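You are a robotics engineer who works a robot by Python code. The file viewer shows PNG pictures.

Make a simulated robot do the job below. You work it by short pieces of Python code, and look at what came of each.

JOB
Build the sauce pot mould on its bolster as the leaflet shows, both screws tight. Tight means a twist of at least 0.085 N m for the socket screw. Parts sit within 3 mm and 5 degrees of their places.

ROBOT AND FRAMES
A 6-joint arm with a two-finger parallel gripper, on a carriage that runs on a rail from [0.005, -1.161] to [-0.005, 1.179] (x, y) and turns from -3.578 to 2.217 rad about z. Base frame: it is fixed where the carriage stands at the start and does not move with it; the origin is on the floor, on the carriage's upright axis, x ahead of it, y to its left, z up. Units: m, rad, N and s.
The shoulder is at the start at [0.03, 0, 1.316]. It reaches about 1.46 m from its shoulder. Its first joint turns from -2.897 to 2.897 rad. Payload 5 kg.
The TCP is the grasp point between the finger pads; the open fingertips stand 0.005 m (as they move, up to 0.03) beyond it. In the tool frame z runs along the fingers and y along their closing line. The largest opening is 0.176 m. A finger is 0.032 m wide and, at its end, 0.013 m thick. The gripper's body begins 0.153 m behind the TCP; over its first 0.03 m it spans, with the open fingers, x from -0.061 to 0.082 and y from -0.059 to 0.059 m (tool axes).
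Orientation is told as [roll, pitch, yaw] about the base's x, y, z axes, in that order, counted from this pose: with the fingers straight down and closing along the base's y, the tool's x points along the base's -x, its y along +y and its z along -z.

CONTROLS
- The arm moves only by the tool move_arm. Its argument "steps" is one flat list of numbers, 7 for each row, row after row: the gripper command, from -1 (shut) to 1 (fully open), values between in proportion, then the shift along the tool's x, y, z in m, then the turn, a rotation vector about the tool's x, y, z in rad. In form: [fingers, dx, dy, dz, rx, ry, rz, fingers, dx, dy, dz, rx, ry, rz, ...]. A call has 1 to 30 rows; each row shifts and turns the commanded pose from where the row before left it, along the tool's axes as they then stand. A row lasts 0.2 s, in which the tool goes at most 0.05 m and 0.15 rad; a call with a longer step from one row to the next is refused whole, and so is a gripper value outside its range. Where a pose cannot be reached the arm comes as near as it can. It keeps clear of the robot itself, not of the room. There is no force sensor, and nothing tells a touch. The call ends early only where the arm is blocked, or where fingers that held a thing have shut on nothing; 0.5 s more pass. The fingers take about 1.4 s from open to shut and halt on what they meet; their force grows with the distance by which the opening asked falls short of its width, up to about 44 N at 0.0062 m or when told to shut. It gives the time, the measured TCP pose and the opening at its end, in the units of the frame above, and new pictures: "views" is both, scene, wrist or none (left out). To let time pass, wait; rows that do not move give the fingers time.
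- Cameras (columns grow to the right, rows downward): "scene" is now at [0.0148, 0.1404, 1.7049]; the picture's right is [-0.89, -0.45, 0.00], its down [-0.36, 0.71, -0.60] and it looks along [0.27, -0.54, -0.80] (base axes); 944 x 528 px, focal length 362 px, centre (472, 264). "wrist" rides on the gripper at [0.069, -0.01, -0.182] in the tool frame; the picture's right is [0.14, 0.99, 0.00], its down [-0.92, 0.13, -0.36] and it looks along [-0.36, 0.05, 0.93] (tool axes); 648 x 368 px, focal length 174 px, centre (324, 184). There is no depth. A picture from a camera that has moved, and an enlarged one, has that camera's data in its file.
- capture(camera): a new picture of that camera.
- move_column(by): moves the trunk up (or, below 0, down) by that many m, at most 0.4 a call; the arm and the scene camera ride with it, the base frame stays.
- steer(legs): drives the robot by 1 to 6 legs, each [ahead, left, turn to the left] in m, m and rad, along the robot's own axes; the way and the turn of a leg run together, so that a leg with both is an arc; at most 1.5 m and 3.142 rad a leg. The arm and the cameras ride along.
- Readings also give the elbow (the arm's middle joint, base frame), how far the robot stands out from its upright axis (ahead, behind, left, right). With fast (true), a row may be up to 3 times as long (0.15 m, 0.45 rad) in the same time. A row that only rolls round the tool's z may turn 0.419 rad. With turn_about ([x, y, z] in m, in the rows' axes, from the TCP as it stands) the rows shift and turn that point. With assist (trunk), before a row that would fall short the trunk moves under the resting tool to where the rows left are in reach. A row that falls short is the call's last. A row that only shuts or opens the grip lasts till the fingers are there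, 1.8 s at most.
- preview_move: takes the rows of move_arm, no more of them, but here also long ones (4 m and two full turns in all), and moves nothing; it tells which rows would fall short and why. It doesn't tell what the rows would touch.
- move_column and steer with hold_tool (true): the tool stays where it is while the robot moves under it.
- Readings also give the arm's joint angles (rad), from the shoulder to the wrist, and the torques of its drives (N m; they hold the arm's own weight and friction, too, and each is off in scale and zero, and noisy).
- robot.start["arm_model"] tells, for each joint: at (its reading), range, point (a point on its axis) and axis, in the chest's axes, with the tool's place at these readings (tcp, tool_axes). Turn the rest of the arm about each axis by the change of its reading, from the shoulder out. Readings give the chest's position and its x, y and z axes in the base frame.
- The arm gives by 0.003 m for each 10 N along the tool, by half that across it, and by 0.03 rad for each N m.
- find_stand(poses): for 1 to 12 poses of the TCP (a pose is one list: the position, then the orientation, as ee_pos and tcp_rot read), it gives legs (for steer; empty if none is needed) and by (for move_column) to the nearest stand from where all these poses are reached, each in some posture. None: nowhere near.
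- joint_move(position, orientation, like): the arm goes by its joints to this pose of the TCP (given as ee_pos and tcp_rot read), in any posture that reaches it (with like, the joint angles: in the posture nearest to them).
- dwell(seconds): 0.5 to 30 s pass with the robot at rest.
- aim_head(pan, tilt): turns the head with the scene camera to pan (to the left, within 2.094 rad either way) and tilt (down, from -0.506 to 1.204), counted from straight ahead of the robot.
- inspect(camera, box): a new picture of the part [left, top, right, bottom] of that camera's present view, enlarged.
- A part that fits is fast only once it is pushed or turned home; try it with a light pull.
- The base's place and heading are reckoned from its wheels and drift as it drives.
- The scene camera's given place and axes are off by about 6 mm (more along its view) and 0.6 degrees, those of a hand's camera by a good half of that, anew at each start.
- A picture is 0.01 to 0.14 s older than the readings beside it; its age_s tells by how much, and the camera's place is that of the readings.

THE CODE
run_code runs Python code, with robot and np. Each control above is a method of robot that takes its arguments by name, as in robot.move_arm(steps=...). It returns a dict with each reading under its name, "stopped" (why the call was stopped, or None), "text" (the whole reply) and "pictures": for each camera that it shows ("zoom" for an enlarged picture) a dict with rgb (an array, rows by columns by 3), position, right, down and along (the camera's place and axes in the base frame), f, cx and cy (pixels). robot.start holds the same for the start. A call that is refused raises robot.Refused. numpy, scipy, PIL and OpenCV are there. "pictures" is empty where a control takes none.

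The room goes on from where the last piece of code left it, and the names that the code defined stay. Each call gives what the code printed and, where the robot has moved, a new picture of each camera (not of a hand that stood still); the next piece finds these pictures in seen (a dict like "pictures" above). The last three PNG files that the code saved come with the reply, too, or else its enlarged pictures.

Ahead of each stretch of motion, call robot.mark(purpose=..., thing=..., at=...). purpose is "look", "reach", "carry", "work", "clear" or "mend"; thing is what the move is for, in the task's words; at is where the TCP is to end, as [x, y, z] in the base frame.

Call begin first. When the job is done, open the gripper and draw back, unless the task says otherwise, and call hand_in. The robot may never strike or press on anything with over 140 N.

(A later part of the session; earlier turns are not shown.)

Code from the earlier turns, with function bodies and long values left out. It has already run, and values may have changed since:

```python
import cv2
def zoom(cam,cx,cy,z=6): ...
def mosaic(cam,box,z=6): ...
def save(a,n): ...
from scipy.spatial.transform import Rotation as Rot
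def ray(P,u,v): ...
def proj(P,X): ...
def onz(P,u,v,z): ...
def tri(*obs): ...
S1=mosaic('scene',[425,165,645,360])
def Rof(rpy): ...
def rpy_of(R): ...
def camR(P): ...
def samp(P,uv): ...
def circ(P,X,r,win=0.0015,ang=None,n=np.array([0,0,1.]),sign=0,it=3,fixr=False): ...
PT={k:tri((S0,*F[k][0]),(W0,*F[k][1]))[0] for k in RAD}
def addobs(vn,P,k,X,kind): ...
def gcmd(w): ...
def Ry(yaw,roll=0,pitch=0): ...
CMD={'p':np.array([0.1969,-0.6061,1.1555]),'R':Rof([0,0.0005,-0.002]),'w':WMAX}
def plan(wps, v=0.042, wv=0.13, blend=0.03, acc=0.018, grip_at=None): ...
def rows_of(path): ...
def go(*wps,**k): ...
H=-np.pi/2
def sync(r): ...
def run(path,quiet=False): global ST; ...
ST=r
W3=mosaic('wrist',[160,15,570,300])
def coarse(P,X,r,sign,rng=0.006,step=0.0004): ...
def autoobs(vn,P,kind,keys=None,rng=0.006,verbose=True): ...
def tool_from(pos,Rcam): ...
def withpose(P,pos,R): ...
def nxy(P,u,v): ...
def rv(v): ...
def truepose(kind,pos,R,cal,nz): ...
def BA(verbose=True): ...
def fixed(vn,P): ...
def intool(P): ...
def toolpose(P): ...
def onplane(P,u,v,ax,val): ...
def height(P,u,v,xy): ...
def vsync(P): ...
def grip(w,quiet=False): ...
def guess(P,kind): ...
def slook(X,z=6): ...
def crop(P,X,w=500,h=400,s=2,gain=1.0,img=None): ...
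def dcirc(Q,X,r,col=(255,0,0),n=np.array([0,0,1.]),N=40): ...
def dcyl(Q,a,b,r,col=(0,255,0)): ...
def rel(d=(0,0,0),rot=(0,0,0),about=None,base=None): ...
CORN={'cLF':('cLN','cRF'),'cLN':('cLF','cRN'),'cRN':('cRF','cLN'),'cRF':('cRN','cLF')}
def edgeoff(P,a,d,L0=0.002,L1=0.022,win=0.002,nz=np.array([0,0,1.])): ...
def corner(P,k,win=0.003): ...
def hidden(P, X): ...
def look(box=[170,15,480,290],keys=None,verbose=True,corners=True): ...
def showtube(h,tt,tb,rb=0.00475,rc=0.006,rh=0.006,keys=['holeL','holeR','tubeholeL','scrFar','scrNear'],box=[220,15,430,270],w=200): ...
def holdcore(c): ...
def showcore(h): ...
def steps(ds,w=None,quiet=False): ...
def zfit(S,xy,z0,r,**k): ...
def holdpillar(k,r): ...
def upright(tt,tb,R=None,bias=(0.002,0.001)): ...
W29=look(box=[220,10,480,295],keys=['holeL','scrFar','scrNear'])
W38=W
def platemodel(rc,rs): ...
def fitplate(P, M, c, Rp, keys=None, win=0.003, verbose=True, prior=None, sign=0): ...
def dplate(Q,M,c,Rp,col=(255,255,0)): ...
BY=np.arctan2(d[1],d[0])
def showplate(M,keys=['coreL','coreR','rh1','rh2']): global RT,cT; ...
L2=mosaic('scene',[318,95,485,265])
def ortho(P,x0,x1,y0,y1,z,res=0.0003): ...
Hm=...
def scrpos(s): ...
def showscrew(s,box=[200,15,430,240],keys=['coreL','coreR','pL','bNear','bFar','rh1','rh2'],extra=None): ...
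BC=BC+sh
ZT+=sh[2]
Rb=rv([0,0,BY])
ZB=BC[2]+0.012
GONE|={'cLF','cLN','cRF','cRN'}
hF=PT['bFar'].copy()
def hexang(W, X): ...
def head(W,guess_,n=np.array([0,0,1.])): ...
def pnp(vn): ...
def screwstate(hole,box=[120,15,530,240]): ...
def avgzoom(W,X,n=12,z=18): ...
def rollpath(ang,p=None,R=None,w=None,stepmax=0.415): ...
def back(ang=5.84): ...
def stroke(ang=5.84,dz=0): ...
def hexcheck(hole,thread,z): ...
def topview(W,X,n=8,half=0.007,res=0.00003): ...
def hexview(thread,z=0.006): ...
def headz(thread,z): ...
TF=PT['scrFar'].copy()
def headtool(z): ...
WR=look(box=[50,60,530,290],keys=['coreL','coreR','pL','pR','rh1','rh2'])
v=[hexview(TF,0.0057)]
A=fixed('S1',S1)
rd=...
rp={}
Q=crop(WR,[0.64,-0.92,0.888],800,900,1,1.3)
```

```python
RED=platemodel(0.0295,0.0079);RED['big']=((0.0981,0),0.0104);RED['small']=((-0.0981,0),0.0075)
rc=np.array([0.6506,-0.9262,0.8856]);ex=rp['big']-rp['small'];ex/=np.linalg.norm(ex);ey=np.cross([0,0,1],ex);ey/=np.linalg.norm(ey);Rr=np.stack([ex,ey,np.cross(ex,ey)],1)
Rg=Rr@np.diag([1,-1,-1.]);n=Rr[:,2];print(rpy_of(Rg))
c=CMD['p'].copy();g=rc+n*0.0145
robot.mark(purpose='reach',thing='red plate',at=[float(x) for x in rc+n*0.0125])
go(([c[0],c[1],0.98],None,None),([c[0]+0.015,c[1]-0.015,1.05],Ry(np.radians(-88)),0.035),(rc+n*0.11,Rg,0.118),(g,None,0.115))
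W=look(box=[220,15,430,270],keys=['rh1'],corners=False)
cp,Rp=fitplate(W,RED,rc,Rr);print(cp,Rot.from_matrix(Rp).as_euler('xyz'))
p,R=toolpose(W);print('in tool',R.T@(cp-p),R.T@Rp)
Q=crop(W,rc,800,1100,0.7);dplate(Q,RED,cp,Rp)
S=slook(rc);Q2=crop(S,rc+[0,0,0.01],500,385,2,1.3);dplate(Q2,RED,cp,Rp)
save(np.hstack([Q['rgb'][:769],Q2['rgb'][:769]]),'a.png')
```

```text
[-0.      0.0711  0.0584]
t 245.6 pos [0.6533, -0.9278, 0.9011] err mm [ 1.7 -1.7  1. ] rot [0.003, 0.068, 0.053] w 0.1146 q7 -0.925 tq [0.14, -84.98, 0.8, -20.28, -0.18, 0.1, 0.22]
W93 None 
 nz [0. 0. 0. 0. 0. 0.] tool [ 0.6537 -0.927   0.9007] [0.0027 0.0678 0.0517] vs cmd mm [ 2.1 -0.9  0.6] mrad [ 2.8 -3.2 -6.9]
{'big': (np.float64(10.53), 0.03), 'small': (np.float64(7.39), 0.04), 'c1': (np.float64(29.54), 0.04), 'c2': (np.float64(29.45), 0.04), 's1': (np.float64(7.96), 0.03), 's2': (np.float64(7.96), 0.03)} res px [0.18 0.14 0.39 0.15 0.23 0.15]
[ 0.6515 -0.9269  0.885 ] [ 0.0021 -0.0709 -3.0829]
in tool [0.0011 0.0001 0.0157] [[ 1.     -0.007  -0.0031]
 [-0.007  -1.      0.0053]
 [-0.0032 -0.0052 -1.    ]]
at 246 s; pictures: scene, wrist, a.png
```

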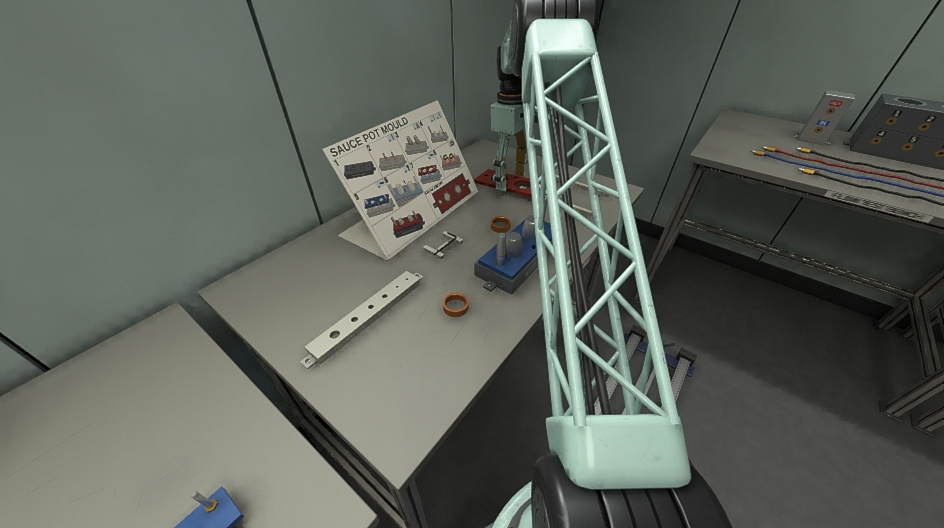

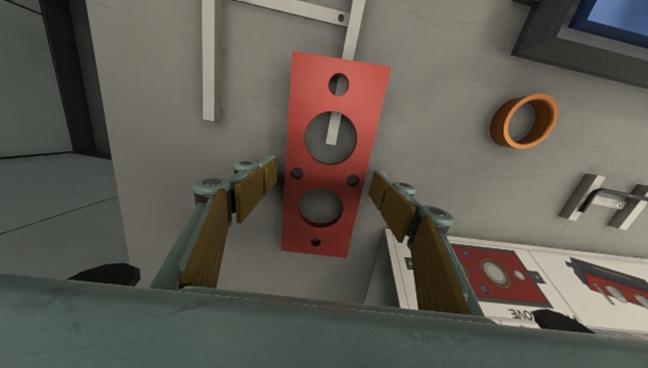

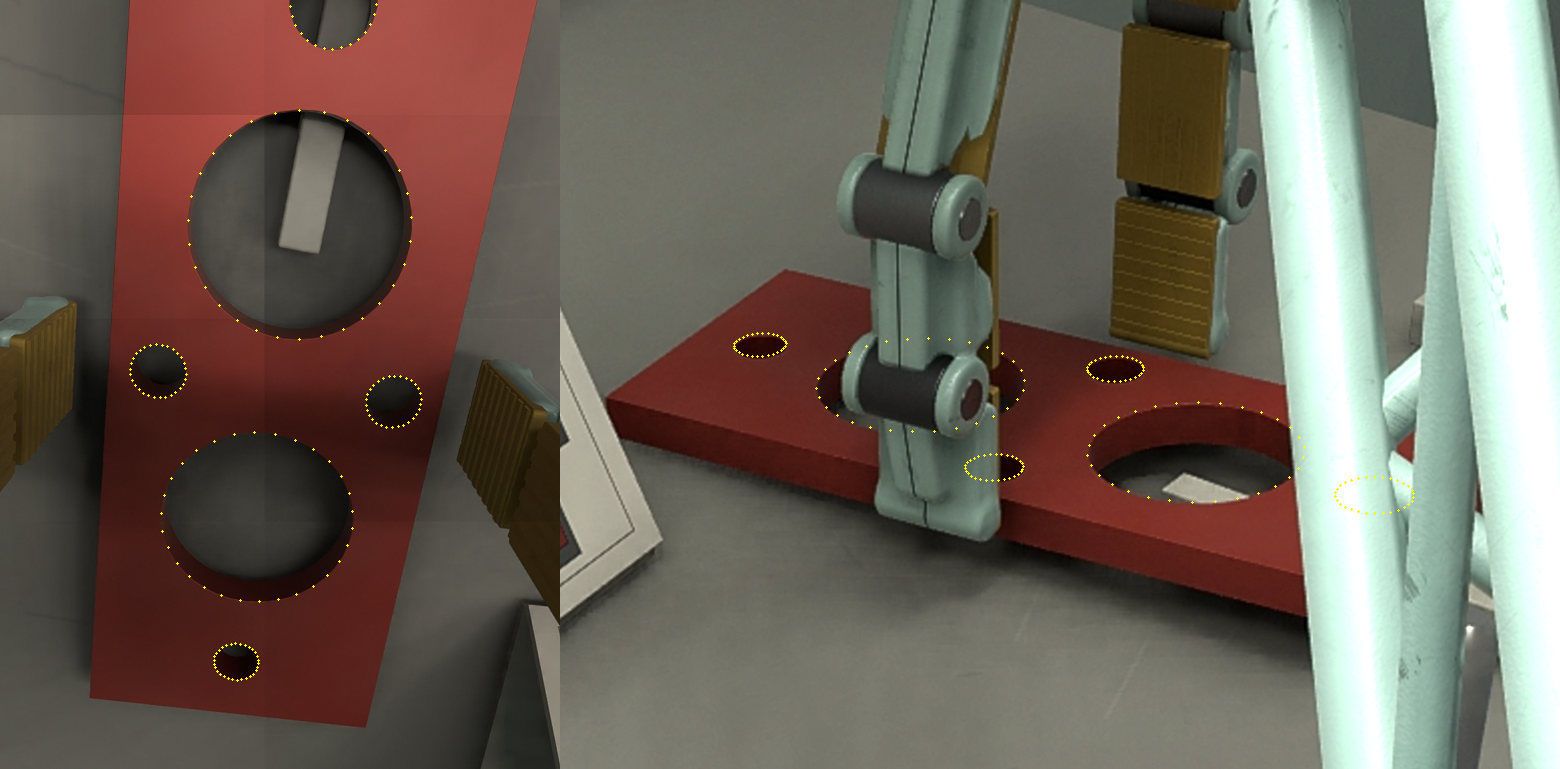

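```python
tg=rel(R@[0.0005,0.0005,0.0037],(-0.003,0.002,0.007));run([(tg[0]+[0,0,0.0015],tg[1],0.115),(tg[0],tg[1],0.108),(tg[0],tg[1],0.0)])
W=look(box=[270,60,378,270],keys=['rh1'],corners=False)
cT,RT=fitplate(intool(W),RED,R.T@(cp-p)+[-0.0005,-0.0005,-0.0037],R.T@Rp,win=0.004);print(cT,RT)
assert abs(ST['width']-0.096)<0.002 and cT[2]<0.0145
c=CMD['p'].copy();Rg=rv([-0.001,0.001,0.005])@rv([0,0,BY])@RT.T
end=np.r_[BC[:2],0.9993+0.014+0.009]-Rg@cT+[0.0003,0.0,0]
robot.mark(purpose='carry',thing='red plate',at=[BC[0],BC[1],0.942])
go((c+[-0.003,0,0.055],None,None),([0.57,-0.875,1.068],Ry(np.radians(-35)),None),([end[0],end[1],1.068],Rg,None),(end,None,None),acc=0.012)
GONE|={'bLF','bLN','bRN','bRF'}
W=showplate(RED,keys=['coreL','coreR','pR','pL'])
```

```text
t 247.4 pos [0.6498, -0.9267, 0.8955] err mm [-1.1 -1.  -0.9] rot [-0.002, 0.071, 0.062] w 0.0959 q7 -0.929 tq [-0.03, -85.44, 1.13, -22.23, -0.44, 0.25, 0.41]
W94 None 
 nz [0. 0. 0. 0. 0. 0.] tool [ 0.6509 -0.9258  0.8954] [-0.0007  0.0724  0.061 ] vs cmd mm [ 0.  -0.2 -1. ] mrad [ 2.2 -0.8 -4.3]
{'big': (np.float64(10.53), 0.03), 'small': (np.float64(7.38), 0.05), 'c1': (np.float64(29.53), 0.03), 'c2': (np.float64(29.45), 0.03), 's1': (np.float64(7.95), 0.04), 's2': (np.float64(7.97), 0.04)} res px [0.2  0.13 0.39 0.1  0.28 0.24]
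[-0.0008 -0.0006  0.0123] [[ 1.      0.001   0.0005]
 [ 0.001  -1.     -0.0005]
 [ 0.0005  0.0005 -1.    ]]
t 251.4 pos [0.4284, -0.6279, 1.034] err mm [ 0.4  0.3 -0.6] rot [-0.003, 0.004, -1.565] w 0.0959 q7 0.665 tq [-0.97, -52.86, 1.33, -20.38, 0.16, 0.14, 0.0]
W95 {'coreL': 0.2, 'coreR': 0.2, 'pL': 1.8} 
 nz [ 0.  -1.1  1.5 -1.3 -0.3  0.3] tool [ 0.4278 -0.6291  1.0348] [-0.0026  0.0026 -1.5663] vs cmd mm [-0.2 -0.9  0.2] mrad [ 3.1  1.1 -4.9]
{'big': (np.float64(10.53), 0.03), 'small': (np.float64(7.46), 0.04), 'c1': (np.float64(29.56), 0.02), 'c2': (np.float64(29.5), 0.04), 's1': (np.float64(7.97), 0.04), 's2': (np.float64(7.96), 0.03)} res px [0.15 0.09 0.26 0.07 0.18 0.31]
in tool [-0.0009 -0.0007  0.0123] [-0.0008  0.0006 -1.    ] 0.0009838889901909772
plate-centre mm [  0.1  -0.9 118.6] rot mrad [3.4 3.3 0.1]
at 251 s; pictures: scene, wrist, a.png
```

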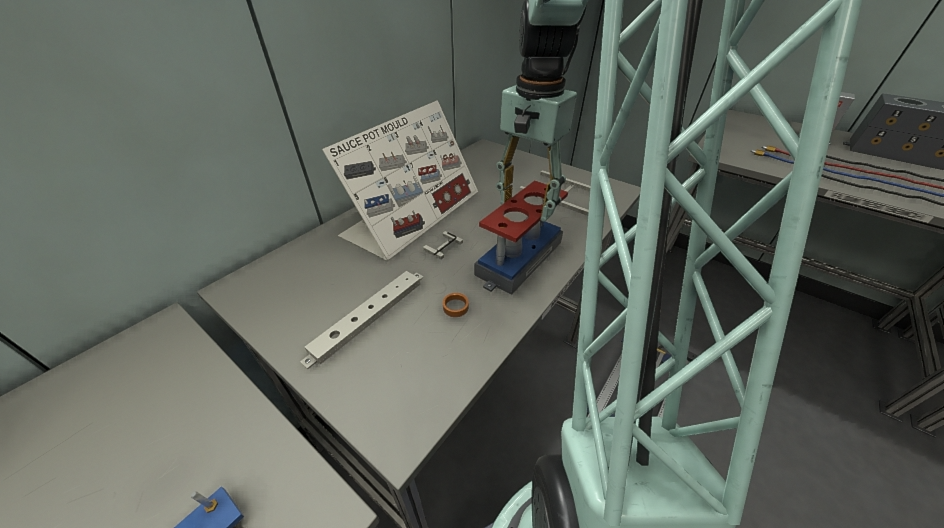

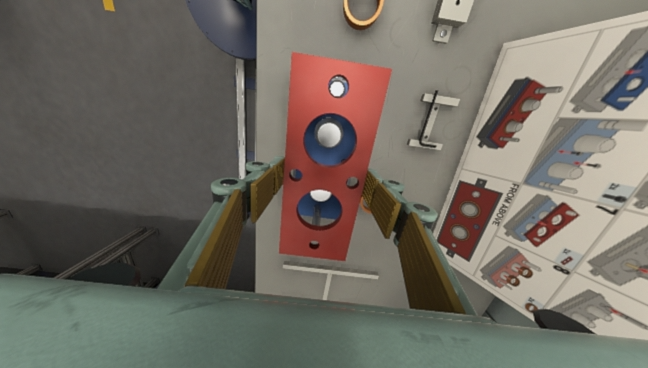

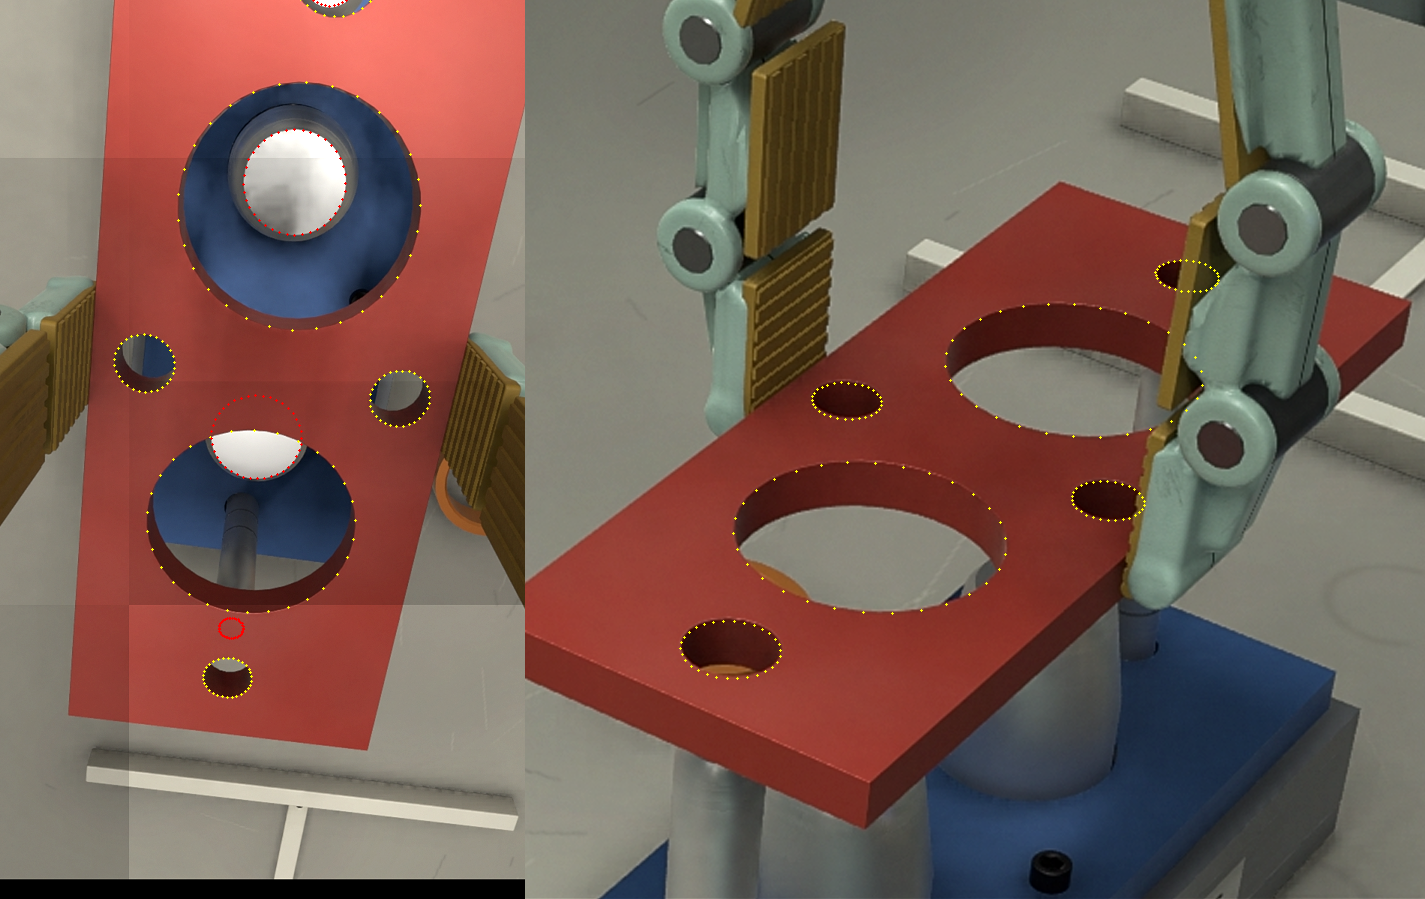

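```python
a=rel((-0.0001,0.0008,-0.004),(-0.002,-0.002,0),about=CMD['p']+[0,0,-0.02])
run([(a[0]+[0,0,-z],a[1],0) for z in (0,0.005,0.010,0.016,0.023,0.03)])
W=showplate(RED,keys=['coreL','coreR','pR','pL'])
e=(W['cp']-BC)*1000
if abs(e[2]-84.6)<2 and abs(RT[0,2])<0.01:
    dx,dy=-e[0]*0.5,-e[1]*0.5;D=e[2]-24
    steps([(dx,dy,-z) for z in (6,16,27,38,47,D-6,D-2,D+1,D+3)])
    W=showplate(RED,keys=['coreL','coreR','pR','pL'])
```

```text
t 252.9 pos [0.4282, -0.6279, 1.0003] err mm [ 0.3 -0.5 -0.3] rot [0.0, 0.0, -1.565] w 0.0959 q7 0.667 tq [-0.16, -52.86, 0.4, -21.21, 0.02, -1.44, 0.2]
W96 {'coreL': 0.3, 'coreR': 0.2, 'pR': 1.9, 'pL': 3.0} 
 nz [ 0.1 -0.6  1.5 -0.7 -1.3  1. ] tool [ 0.428  -0.6285  1.0012] [ 0.001  -0.0024 -1.5652] vs cmd mm [ 0.2 -1.2  0.5] mrad [ 0.2 -0.6 -3.9]
{'big': (np.float64(10.74), 0.13), 'small': (np.float64(7.49), 0.07), 'c1': (np.float64(29.41), 0.03), 'c2': (np.float64(29.45), 0.04), 's1': (np.float64(7.94), 0.04), 's2': (np.float64(7.94), 0.05)} res px [0.15 0.14 0.06 0.14 0.13]
in tool [-0.0008 -0.0007  0.0121] [-0.0024  0.0024 -1.    ] 0.0014716970443908717
plate-centre mm [ 0.3 -0.3 85.2] rot mrad [-0.   1.4  0.6]
t 254.9 pos [0.4288, -0.6269, 0.9401] err mm [1.1 0.3 3.7] rot [-0.002, -0.002, -1.565] w 0.0959 q7 0.672 tq [-2.26, -49.63, 0.3, -15.07, 0.68, -2.88, 0.93]
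W97 {'coreL': 0.5, 'coreR': 0.2, 'pL': 2.2} 
 nz [-0.  -0.5  0.6  0.6 -0.9  1.3] tool [ 0.4281 -0.6282  0.9402] [-0.0007 -0.0019 -1.565 ] vs cmd mm [ 0.3 -1.   3.8] mrad [ 0.7  1.1 -3.6]
{'big': (np.float64(10.6), 0.03), 'small': (np.float64(7.2), 0.04), 'c1': (np.float64(29.52), 0.03), 'c2': (np.float64(29.24), 0.05), 's1': (np.float64(7.88), 0.05), 's2': (np.float64(7.88), 0.04)} res px [0.3  1.63 0.49 1.56 0.43 0.02]
in tool [-0.0007 -0.0007  0.0118] [ 0.0169  0.0031 -0.9999] 0.001943487503650804
plate-centre mm [ 0.3  0.1 24.5] rot mrad [-18.7   3.7   0.4]
at 255 s; pictures: scene, wrist, a.png
```

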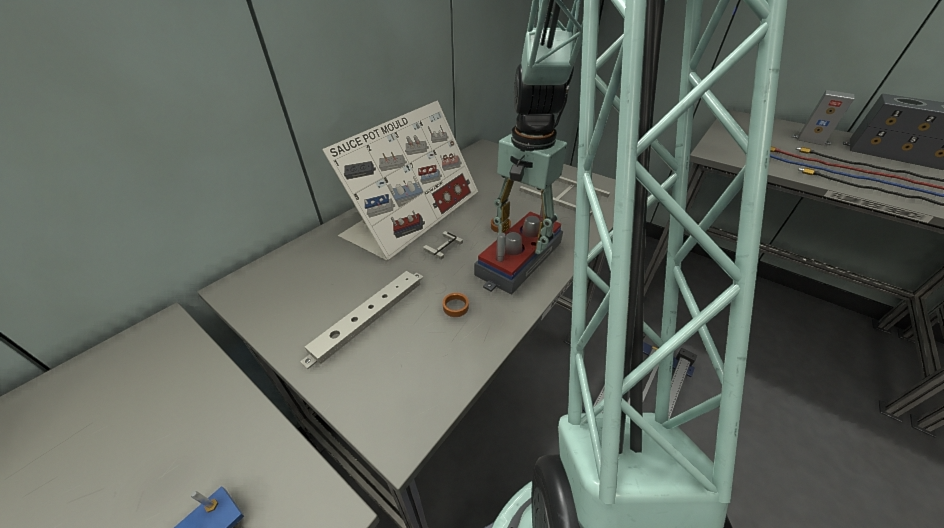

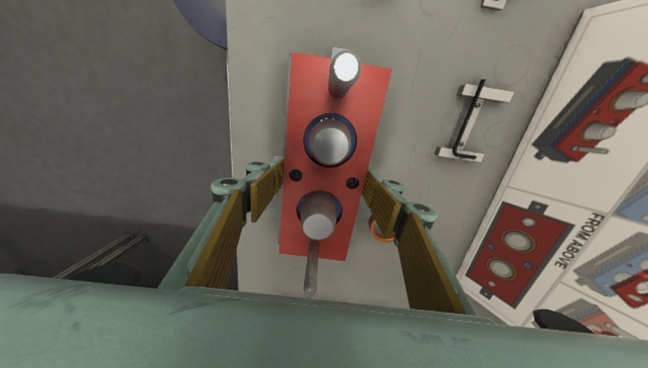

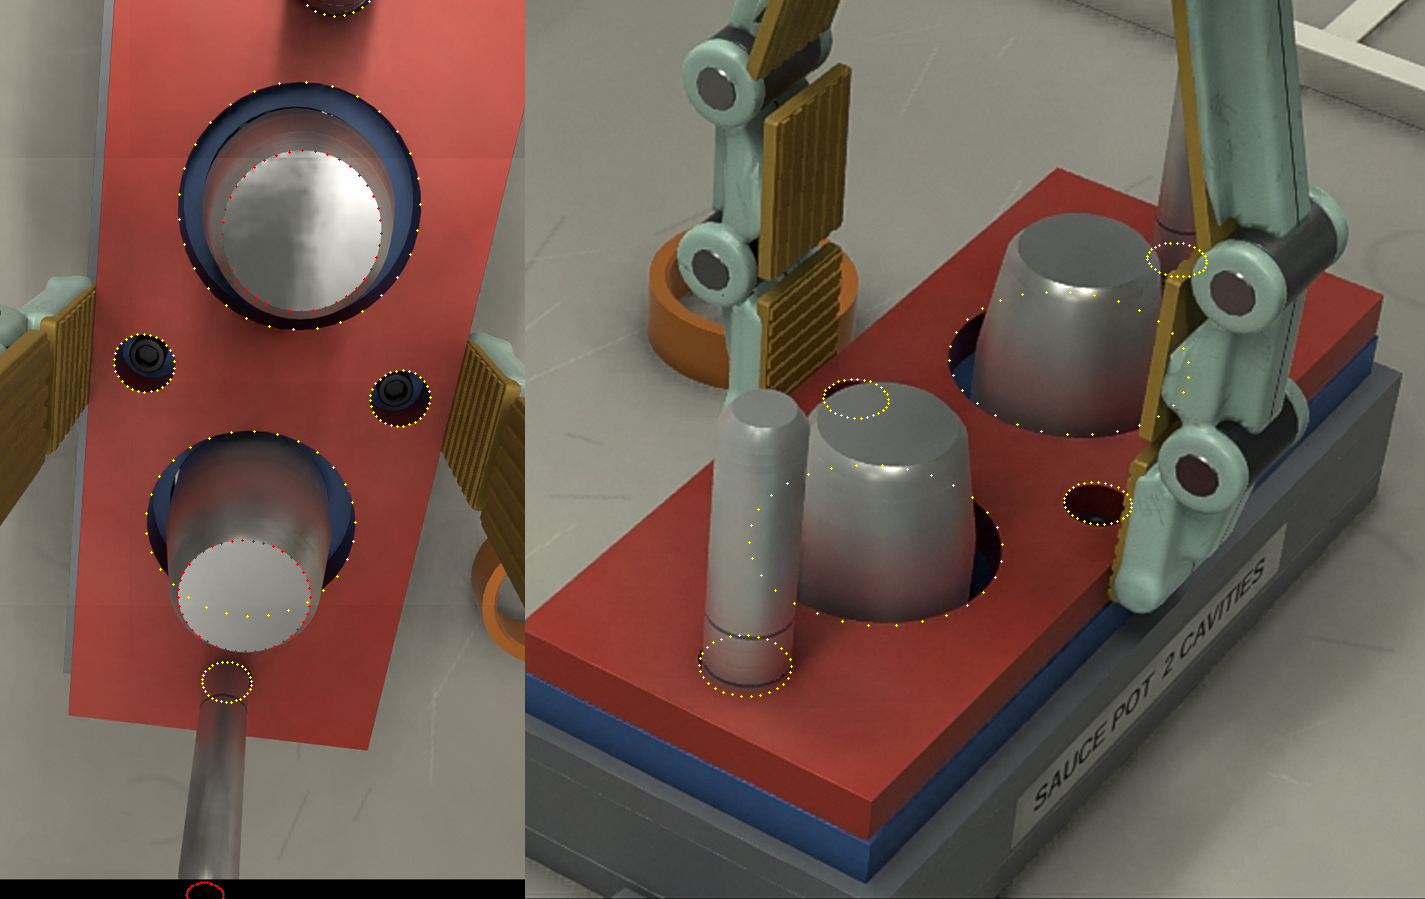

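```python
S=slook(BC+[0,0,0.01])
for k,(a,b) in {'rLF':(1,-1),'rLN':(1,1),'rRF':(-1,-1),'rRN':(-1,1)}.items(): PT[k]=np.r_[BC[:2],ZB+0.012]+Rb@[a*0.120,b*0.048,0]
CORN.update({'rLF':('rLN','rRF'),'rLN':('rLF','rRN'),'rRN':('rRF','rLN'),'rRF':('rRN','rLF')})
for k in ['rLF','rLN','rRF','rRN']:
    X,sp,g=corner(S,k,0.0015);Y,sp2,g2=corner(W,k,0.0015);T_,er=tri((S,*proj(S,X)),(W,*proj(W,Y)));print(k,((T_-PT[k])*1000).round(1),er)
W3f=fixed('W3',W3);W29f=fixed('W29',W29);W38f=fixed('W38',W38)
rings={}
for nm,g,Pw in (('R',[0.543,-0.7125,0.8835],W29f),('L',[0.450,-0.394,0.8835],W3f)):
    X=onz(A,*{'R':(547,427),'L':(307,1023)}[nm],0.8835)
    for it in range(2):
        Xa,ra,ea=circ(A,X,0.029,win=0.002);Xw,rw,ew=circ(Pw,X,0.029,win=0.002)
        X,er=tri((A,*proj(A,Xa)),(Pw,*proj(Pw,Xw)))
    rings[nm]=X;print(nm,X,er,ra,rw,ea,ew)
ims=[]
for nm in 'RL':
    Q=crop(A,rings[nm]-[0,0,0.008],210,200,3,1.4);dcirc(Q,rings[nm],0.029,(0,255,0));dcirc(Q,rings[nm],0.0235,(0,255,0));dcirc(Q,np.r_[rings[nm][:2],ZT],0.029,(0,0,255));ims.append(Q['rgb'])
save(np.hstack(ims),'a.png')
a=np.clip(cv2.warpPerspective(L2['rgb'],Hm,(3000,2200),flags=cv2.INTER_CUBIC)*1.45,0,255).astype(np.uint8)
save(np.hstack([a[860:1480,2220:2950],a[1530:2150,340:1200]]),'b.png')
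```

```text
rLF [ 0.3  0.2 -0.2] [0.1, 0.1]
rLN [ 0.3  0.1 -0. ] [0.2, 0.2]
rRF [ 0.8 -0.8 -0.8] [0.1, 0.1]
rRN [ 0.5 -0.3 -0.1] [0.2, 0.2]
R [ 0.5459 -0.7135  0.8819] [0.0, 0.0] 0.028925887374340913 0.028970158334117018 0.0892154936044939 0.04227282991622054
L [ 0.45   -0.3941  0.8818] [0.0, 0.0] 0.028939350051542405 0.029071797610711974 0.049528079482198166 0.027342752162749673
at 255 s; pictures: a.png, b.png
```

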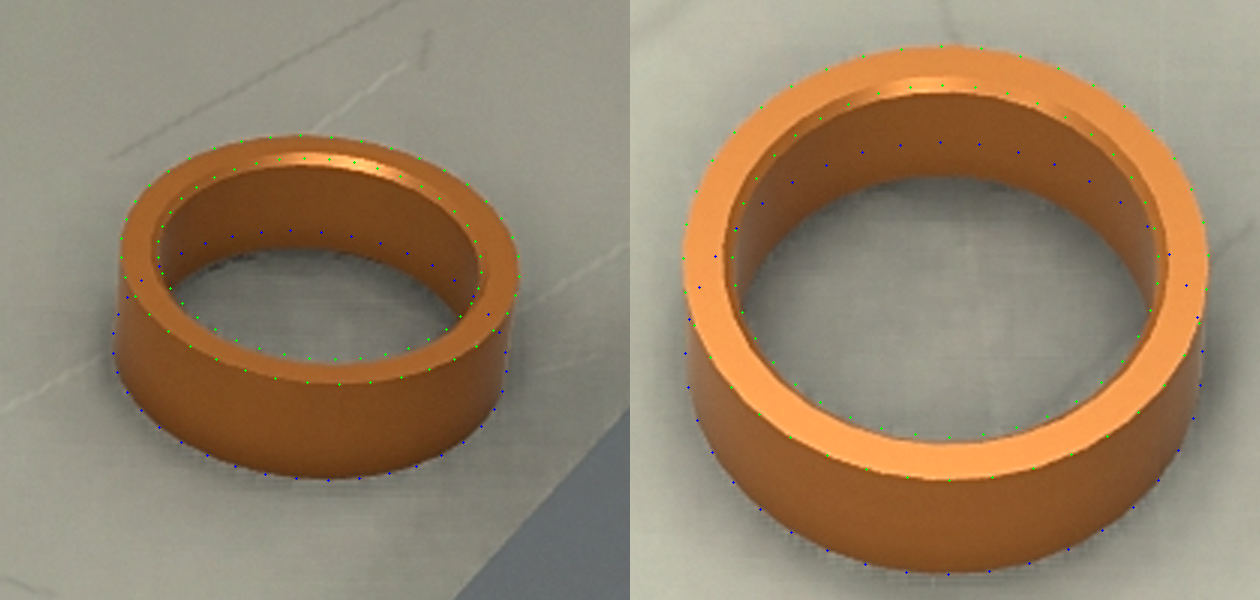

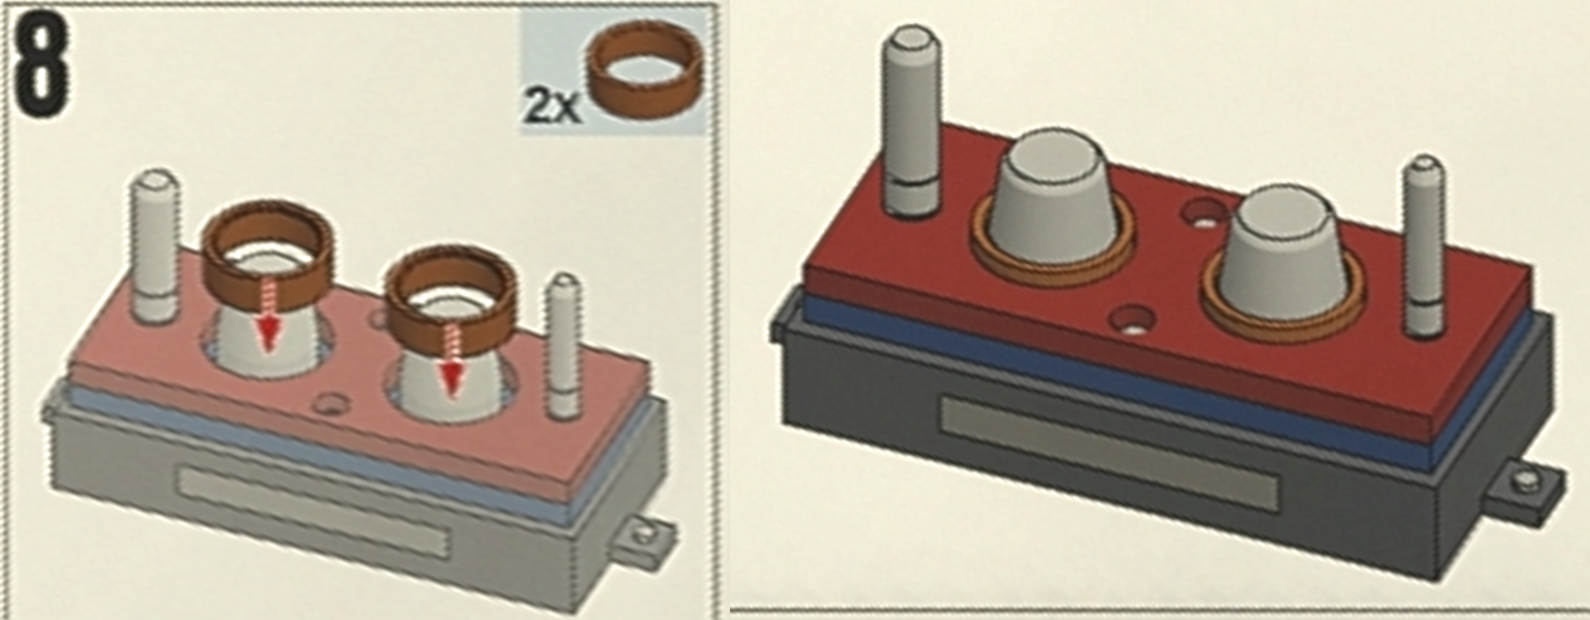

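```python
for k in ['rLF','rLN','rRF','rRN']: PT[k]=PT[k]+[0.0004,0,0]
robot.mark(purpose='clear',thing='red plate',at=[BC[0],BC[1],1.05])
tg=rel((0,0,0.0035));run([(tg[0],tg[1],0.0),(tg[0],tg[1],0.11)],quiet=True)
c=CMD['p'].copy();g=rings['R'].copy();yr=np.radians(-38)
robot.mark(purpose='reach',thing='first ring',at=[g[0],g[1],0.902])
go(([c[0],c[1],1.05],None,None),([g[0],g[1],1.04],Ry(yr-0.15),0.08),([g[0],g[1],0.96],Ry(yr),0.072),([g[0],g[1],0.9025],None,0.07)))
def ringfit(W,X):
    T=intool(W)
    for i in range(2):
        Y,r_,e=circ(T,X,0.029,win=0.003 if i==0 else 0.001,ang=(100,260) if i==0 else None,fixr=(i==0));X=Y
    return X,r_,e
def showring(X,keys=['coreL','coreR','pL','pR','rh1','rh2'],box=[120,15,530,290],tgt=None):
    W=look(box=box,keys=keys);p,R=toolpose(W)
    x,r_,e=ringfit(W,R.T@(X-p) if tgt is None else X);print('ring in tool',x,round(r_,5),round(e,2));Y=p+R@x
    Q=crop(W,Y,520,520,1.25,1.2);S=slook(Y);Q2=crop(S,Y,260,260,2.5,1.3)
    for q in(Q,Q2):
        dcirc(q,Y,0.029,(0,255,0))
        if tgt is not None: dcirc(q,tgt,0.0295,(255,255,0))
    if tgt is not None: print('ring bottom - hole rim mm',((Y-[0,0,0.018]-tgt)*1000).round(1))
    save(np.hstack([Q['rgb'],Q2['rgb']]),'a.png');W['x']=x;W['Y']=Y;W['S']=S;return W
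W=showring(g)
```

```text
Traceback (most recent call last):
  File "code94", line 7
    go(([c[0],c[1],1.05],None,None),([g[0],g[1],1.04],Ry(yr-0.15),0.08),([g[0],g[1],0.96],Ry(yr),0.072),([g[0],g[1],0.9025],None,0.07)))
                                                                                                                                       ^
SyntaxError: unmatched ')'
at 255 s; pictures: none, as the robot has not moved
```

```python
for k in ['rLF','rLN','rRF','rRN']: PT[k]=PT[k]+[0.0004,0,0]
def ringfit(W,X):
    T=intool(W)
    for i in range(2):
        Y,r_,e=circ(T,X,0.029,win=0.003 if i==0 else 0.001,ang=(100,260) if i==0 else None,fixr=(i==0));X=Y
    return X,r_,e
def showring(X,keys=['coreL','coreR','pL','pR','rh1','rh2'],box=[120,15,530,290],tgt=None):
    W=look(box=box,keys=keys);p,R=toolpose(W)
    x,r_,e=ringfit(W,R.T@(X-p) if tgt is None else X);print('ring in tool',x,round(r_,5),round(e,2));Y=p+R@x
    Q=crop(W,Y,520,520,1.25,1.2);S=slook(Y);Q2=crop(S,Y,260,260,2.5,1.3)
    for q in(Q,Q2):
        dcirc(q,Y,0.029,(0,255,0))
        if tgt is not None: dcirc(q,tgt,0.0295,(255,255,0))
    if tgt is not None: print('ring bottom - hole rim mm',((Y-[0,0,0.018]-tgt)*1000).round(1))
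    save(np.hstack([Q['rgb'],Q2['rgb']]),'a.png');W['x']=x;W['Y']=Y;W['S']=S;return W
robot.mark(purpose='clear',thing='red plate',at=[BC[0],BC[1],1.05])
tg=rel((0,0,0.0035));run([(tg[0],tg[1],0.0),(tg[0],tg[1],0.11)],quiet=True)
c=CMD['p'].copy();g=rings['R'].copy();yr=np.radians(-38)
robot.mark(purpose='reach',thing='first ring',at=[g[0],g[1],0.902])
go(([c[0],c[1],1.055],None,None),([g[0],g[1],1.045],Ry(yr-0.15),0.08),([g[0],g[1],0.96],Ry(yr),0.072),([g[0],g[1],0.9025],None,0.07))
W=showring(g)
```

```text
t 258.8 pos [0.5461, -0.7129, 0.9036] err mm [0.2 0.6 1.1] rot [0.002, -0.001, -0.664] w 0.0701 q7 -0.185 tq [-0.18, -64.85, 1.03, -16.54, -0.09, -0.03, 0.34]
W98 {'pR': 0.8, 'rRF': 0.2} 
 nz [ 0.6  1.6  2.4 -0.1  0.1  6.6] tool [ 0.548  -0.7126  0.9038] [-0.0015 -0.0003 -0.657 ] vs cmd mm [2.1 0.9 1.3] mrad [-1.4  0.7  6.2]
ring in tool [ 0.0015 -0.0013  0.0219] 0.02908 0.04
at 259 s; pictures: scene, wrist, a.png
```

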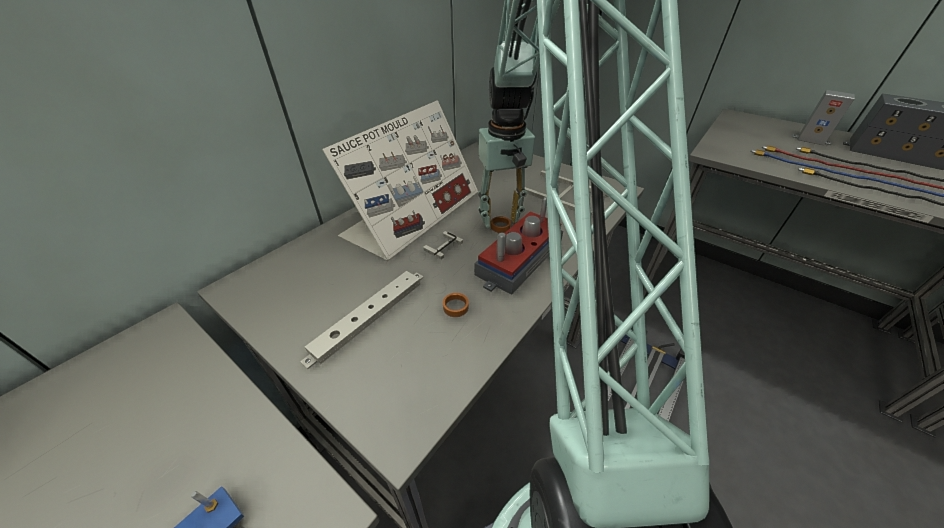

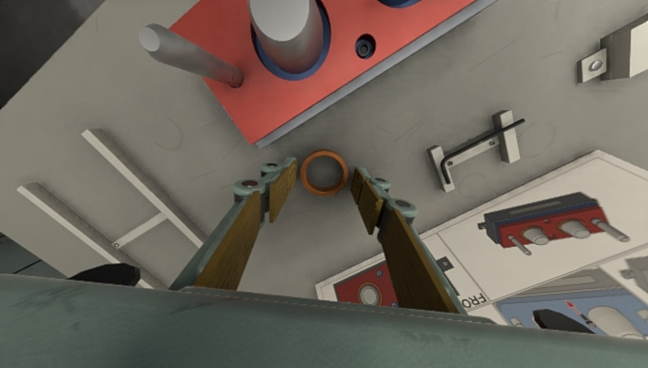

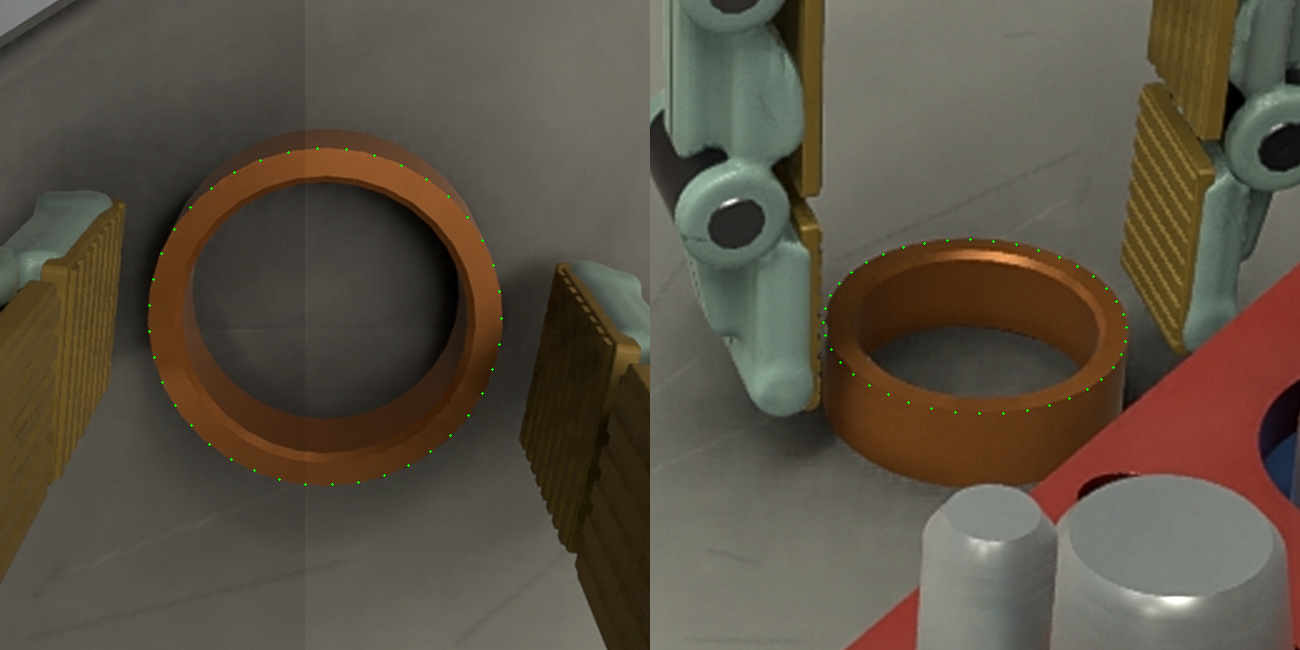

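```python
p,R=toolpose(W);Q=crop(W,W['Y'],520,520,1.25);Q2=crop(W['S'],W['Y'],260,260,2.5)
tz=[]
for a,b in [((562,267),(162,409)),((121,204),(531,352))]:
    X,e=tri((Q,*a),(Q2,*b));tz.append(X[2]);print(R.T@(X-p),e)
ov=g[2]-np.mean(tz)+0.0005;print('overlap when closed',ov)
dz=float(np.clip(0.005-ov,0,0.004))
tg=rel(R@[0.0008,-0.0007,dz]);run([(tg[0],tg[1],0.067),(tg[0],tg[1],0.0)])
W=showring(g);x=W['x'].copy()
assert abs(ST['width']-0.058)<0.002
tR=np.r_[PT['coreR'][:2]+[0.0003,0],ZB+0.012];c=CMD['p'].copy()
Rg=rv([-0.001,0,0])@Ry(H);end=tR+[0,0,0.018+0.006]-Rg@x+[0,0.0005,0]
robot.mark(purpose='carry',thing='first ring',at=[tR[0],tR[1],0.954])
go(([c[0],c[1],0.94],None,None),([c[0]-0.012,c[1]+0.012,1.03],Ry(np.radians(-70)),None),([end[0],end[1],1.03],Rg,None),([end[0],end[1],1.005],None,None),blend=0.02)
W=showring(x,tgt=tR)
```

```text
[0.0161 0.0357 0.0247] [0.1, 0.1]
[ 0.0164 -0.0372  0.0242] [0.6, 0.6]
overlap when closed 0.0031137137881171446
t 259.9 pos [0.546, -0.7141, 0.9023] err mm [ 1.2 -0.5  1.7] rot [0.0, -0.001, -0.663] w 0.0572 q7 -0.188 tq [-0.44, -64.07, 1.01, -18.33, -0.11, 0.2, 0.24]
W99 {'pR': 0.5, 'rRF': 0.1} 
 nz [-1.5  0.7  1.4  0.6  0.1  2.6] tool [ 0.547  -0.7136  0.9024] [ 0.0012 -0.0005 -0.663 ] vs cmd mm [ 2.1 -0.   1.8] mrad [ 0.6 -1.2  0.2]
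ring in tool [ 0.0008 -0.0006  0.0205] 0.02907 0.05
t 262.6 pos [0.4283, -0.6735, 1.0063] err mm [ 0.3 -0.5  1.3] rot [0.003, 0.001, -1.573] w 0.0572 q7 0.621 tq [-0.47, -52.25, 0.84, -18.41, -0.18, -0.06, 0.31]
W100 {'coreL': 0.5, 'coreR': 0.2, 'pL': 2.3, 'pR': 0.6, 'rLF': 0.2, 'rLN': 0.4, 'rRF': 0.4} 
 nz [-1.8 -1.7 -0.5  2.8 -0.8 -0.4] tool [ 0.4279 -0.6754  1.006 ] [ 0.0065  0.0038 -1.5728] vs cmd mm [-0.1 -2.4  1. ] mrad [ 4.8 -6.5 -2. ]
ring in tool [ 0.0008 -0.0006  0.0205] 0.02909 0.04
ring bottom - hole rim mm [ 0.1 -1.9 39.7]
at 263 s; pictures: scene, wrist, a.png
```

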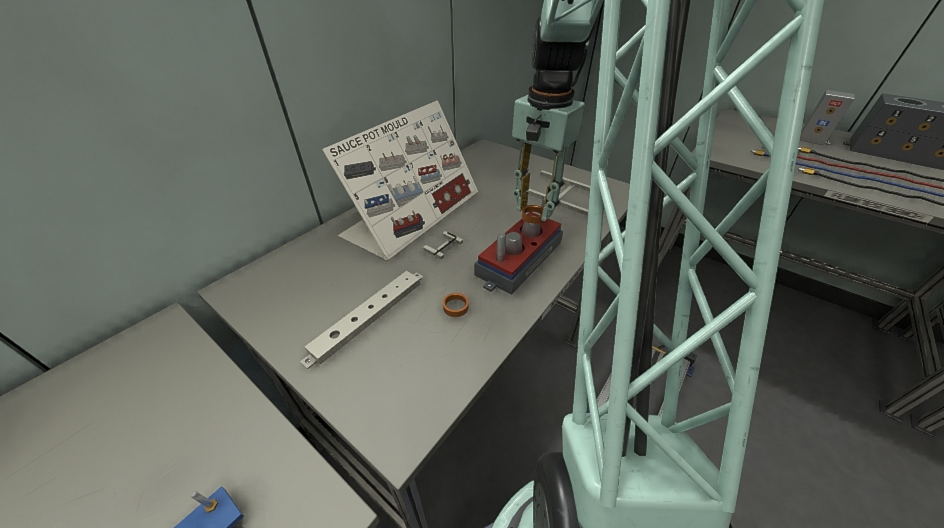

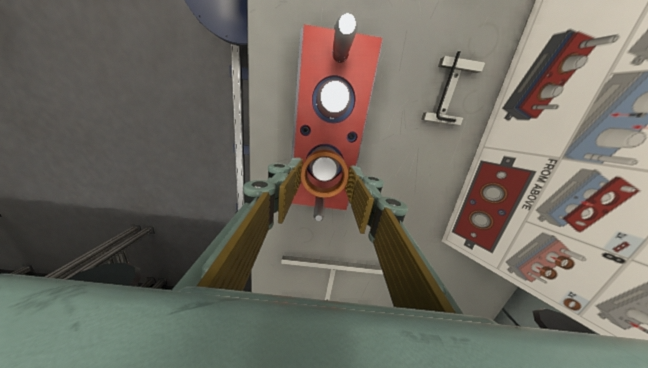

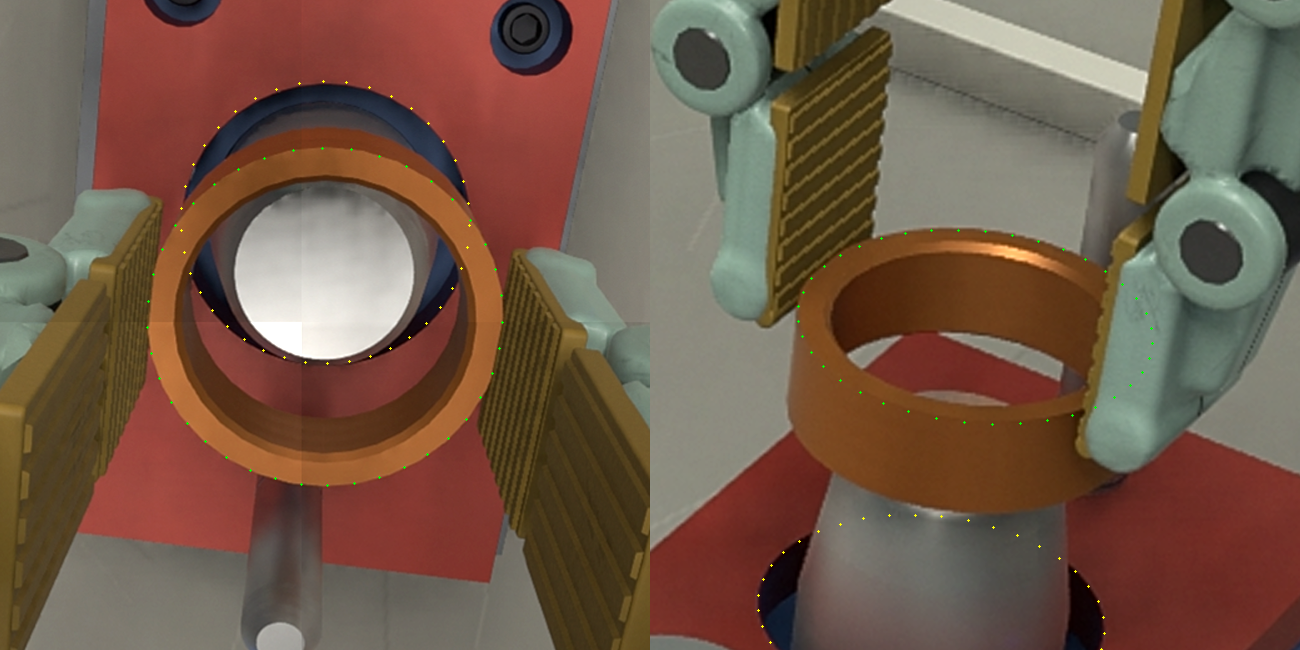

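```python
a=rel((-0.0002,0.0014,0),(-0.002,0.003,0),about=CMD['p']+[0,0,-0.035])
run([(a[0]+[0,0,-z],a[1],0) for z in (0.006,0.016,0.026,0.034,0.038)])
W=showring(x,tgt=tR)
e=(W['Y']-[0,0,0.018]-tR)*1000
if np.hypot(e[0],e[1])<0.9:
    dx,dy=-e[0]*0.8,-e[1]*0.8;z=e[2]
    steps([(dx,dy,-z*0.5),(dx,dy,-z-2),(dx,dy,-z-6),(dx,dy,-z-10.5),(dx,dy,-z-14)]) if z>0 else None
    W=showring(x,tgt=tR)
```

```text
t 263.8 pos [0.4295, -0.6733, 0.9673] err mm [ 1.6 -1.8  0.3] rot [-0.004, -0.003, -1.573] w 0.0572 q7 0.641 tq [-1.77, -54.72, 0.61, -17.88, 0.58, -0.03, 0.17]
W101 {'coreL': 0.2, 'coreR': 0.1, 'pR': 1.2, 'rLF': 0.1, 'rRF': 0.2} 
 nz [-2.2 -1.6  1.4  0.8 -2.2  0.1] tool [ 0.4284 -0.6733  0.9681] [-0.0009 -0.0016 -1.5728] vs cmd mm [ 0.5 -1.8  1.1] mrad [ 1.4 -2.1 -2. ]
ring in tool [ 0.0008 -0.0006  0.0205] 0.02912 0.05
ring bottom - hole rim mm [0.4 0.1 1.8]
t 265.1 pos [0.4279, -0.6726, 0.9541] err mm [ 0.3 -1.   2.9] rot [-0.002, -0.001, -1.573] w 0.0572 q7 0.635 tq [0.55, -48.82, 0.6, -16.06, -0.12, -1.11, 0.12]
W102 {'coreL': 0.0, 'coreR': 0.1, 'pR': 1.0} 
 nz [-0.9  0.2  0.2 -0.1 -0.5 -0.1] tool [ 0.4283 -0.6736  0.9535] [-0.0018  0.0001 -1.5727] vs cmd mm [ 0.8 -2.1  2.3] mrad [ 3.1 -1.2 -1.9]
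ring in tool [ 0.0007 -0.0006  0.0205] 0.02914 0.04
ring bottom - hole rim mm [  0.3  -0.2 -12.8]
at 265 s; pictures: scene, wrist, a.png
```

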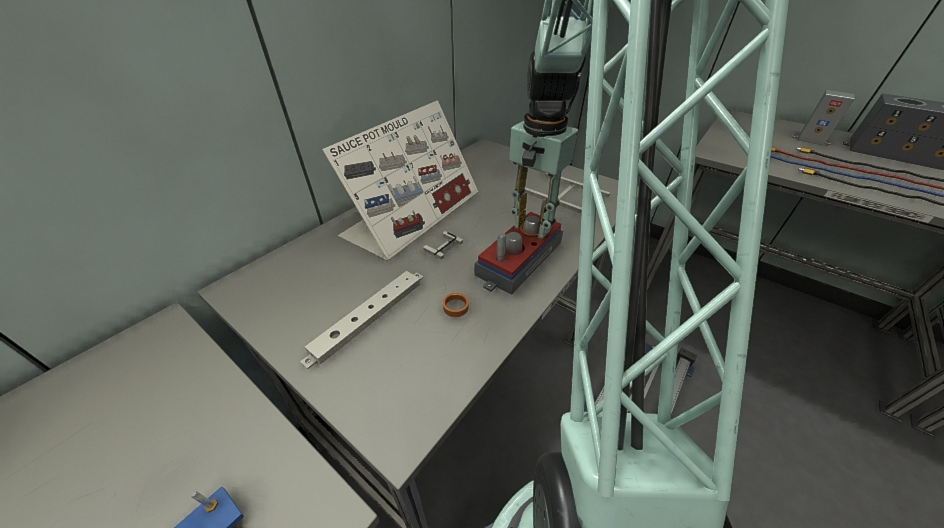

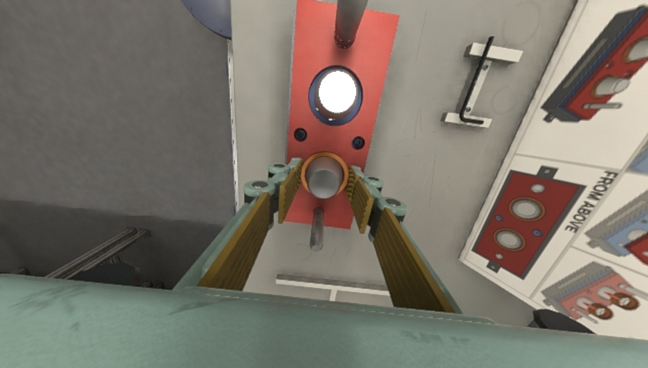

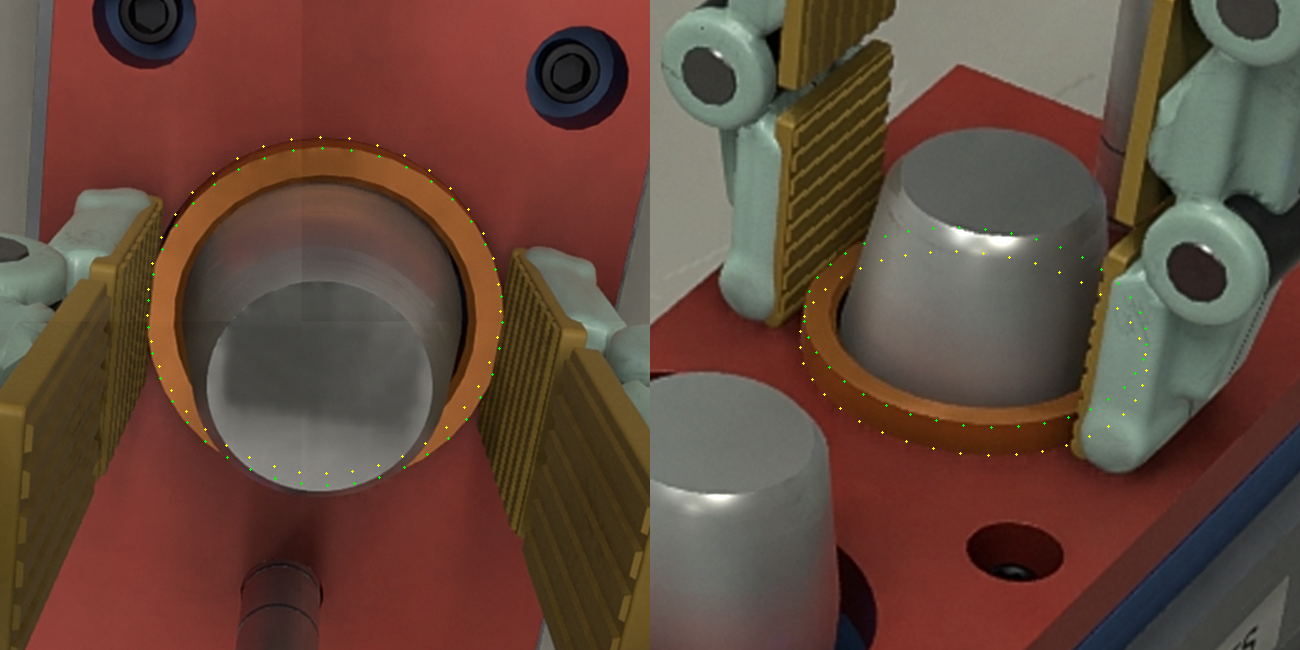

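```python
robot.mark(purpose='clear',thing='first ring',at=[tR[0],tR[1],1.05])
tg=rel((0,0,0.0025));run([(tg[0],tg[1],0.0),(tg[0],tg[1],0.07)],quiet=True)
c=CMD['p'].copy();g=rings['L'].copy()
robot.mark(purpose='reach',thing='second ring',at=[g[0],g[1],0.902])
go(([c[0],c[1],1.05],None,None),([g[0]+0.0005,g[1]-0.0005,1.045],Ry(H),0.072),([g[0]+0.0005,g[1]-0.0005,0.9015],None,0.07))
W=showring(g)
```

```text
t 269.2 pos [0.4513, -0.3972, 0.901] err mm [ 0.8 -2.6 -0.5] rot [0.003, 0.004, -1.575] w 0.0702 q7 0.991 tq [-1.13, -44.37, 0.65, -9.89, 0.08, -0.19, 0.14]
W103 {'rh1': 0.2, 'rh2': 0.2} 
 nz [ 0.1 -0.8 -0.1 -0.7  0.  -3.1] tool [ 0.4508 -0.3964  0.9027] [ 0.0025  0.0031 -1.5776] vs cmd mm [ 0.3 -1.8  1.2] mrad [ 3.1 -2.5 -6.8]
ring in tool [ 0.0026 -0.0008  0.0208] 0.02901 0.04
at 269 s; pictures: scene, wrist, a.png
```

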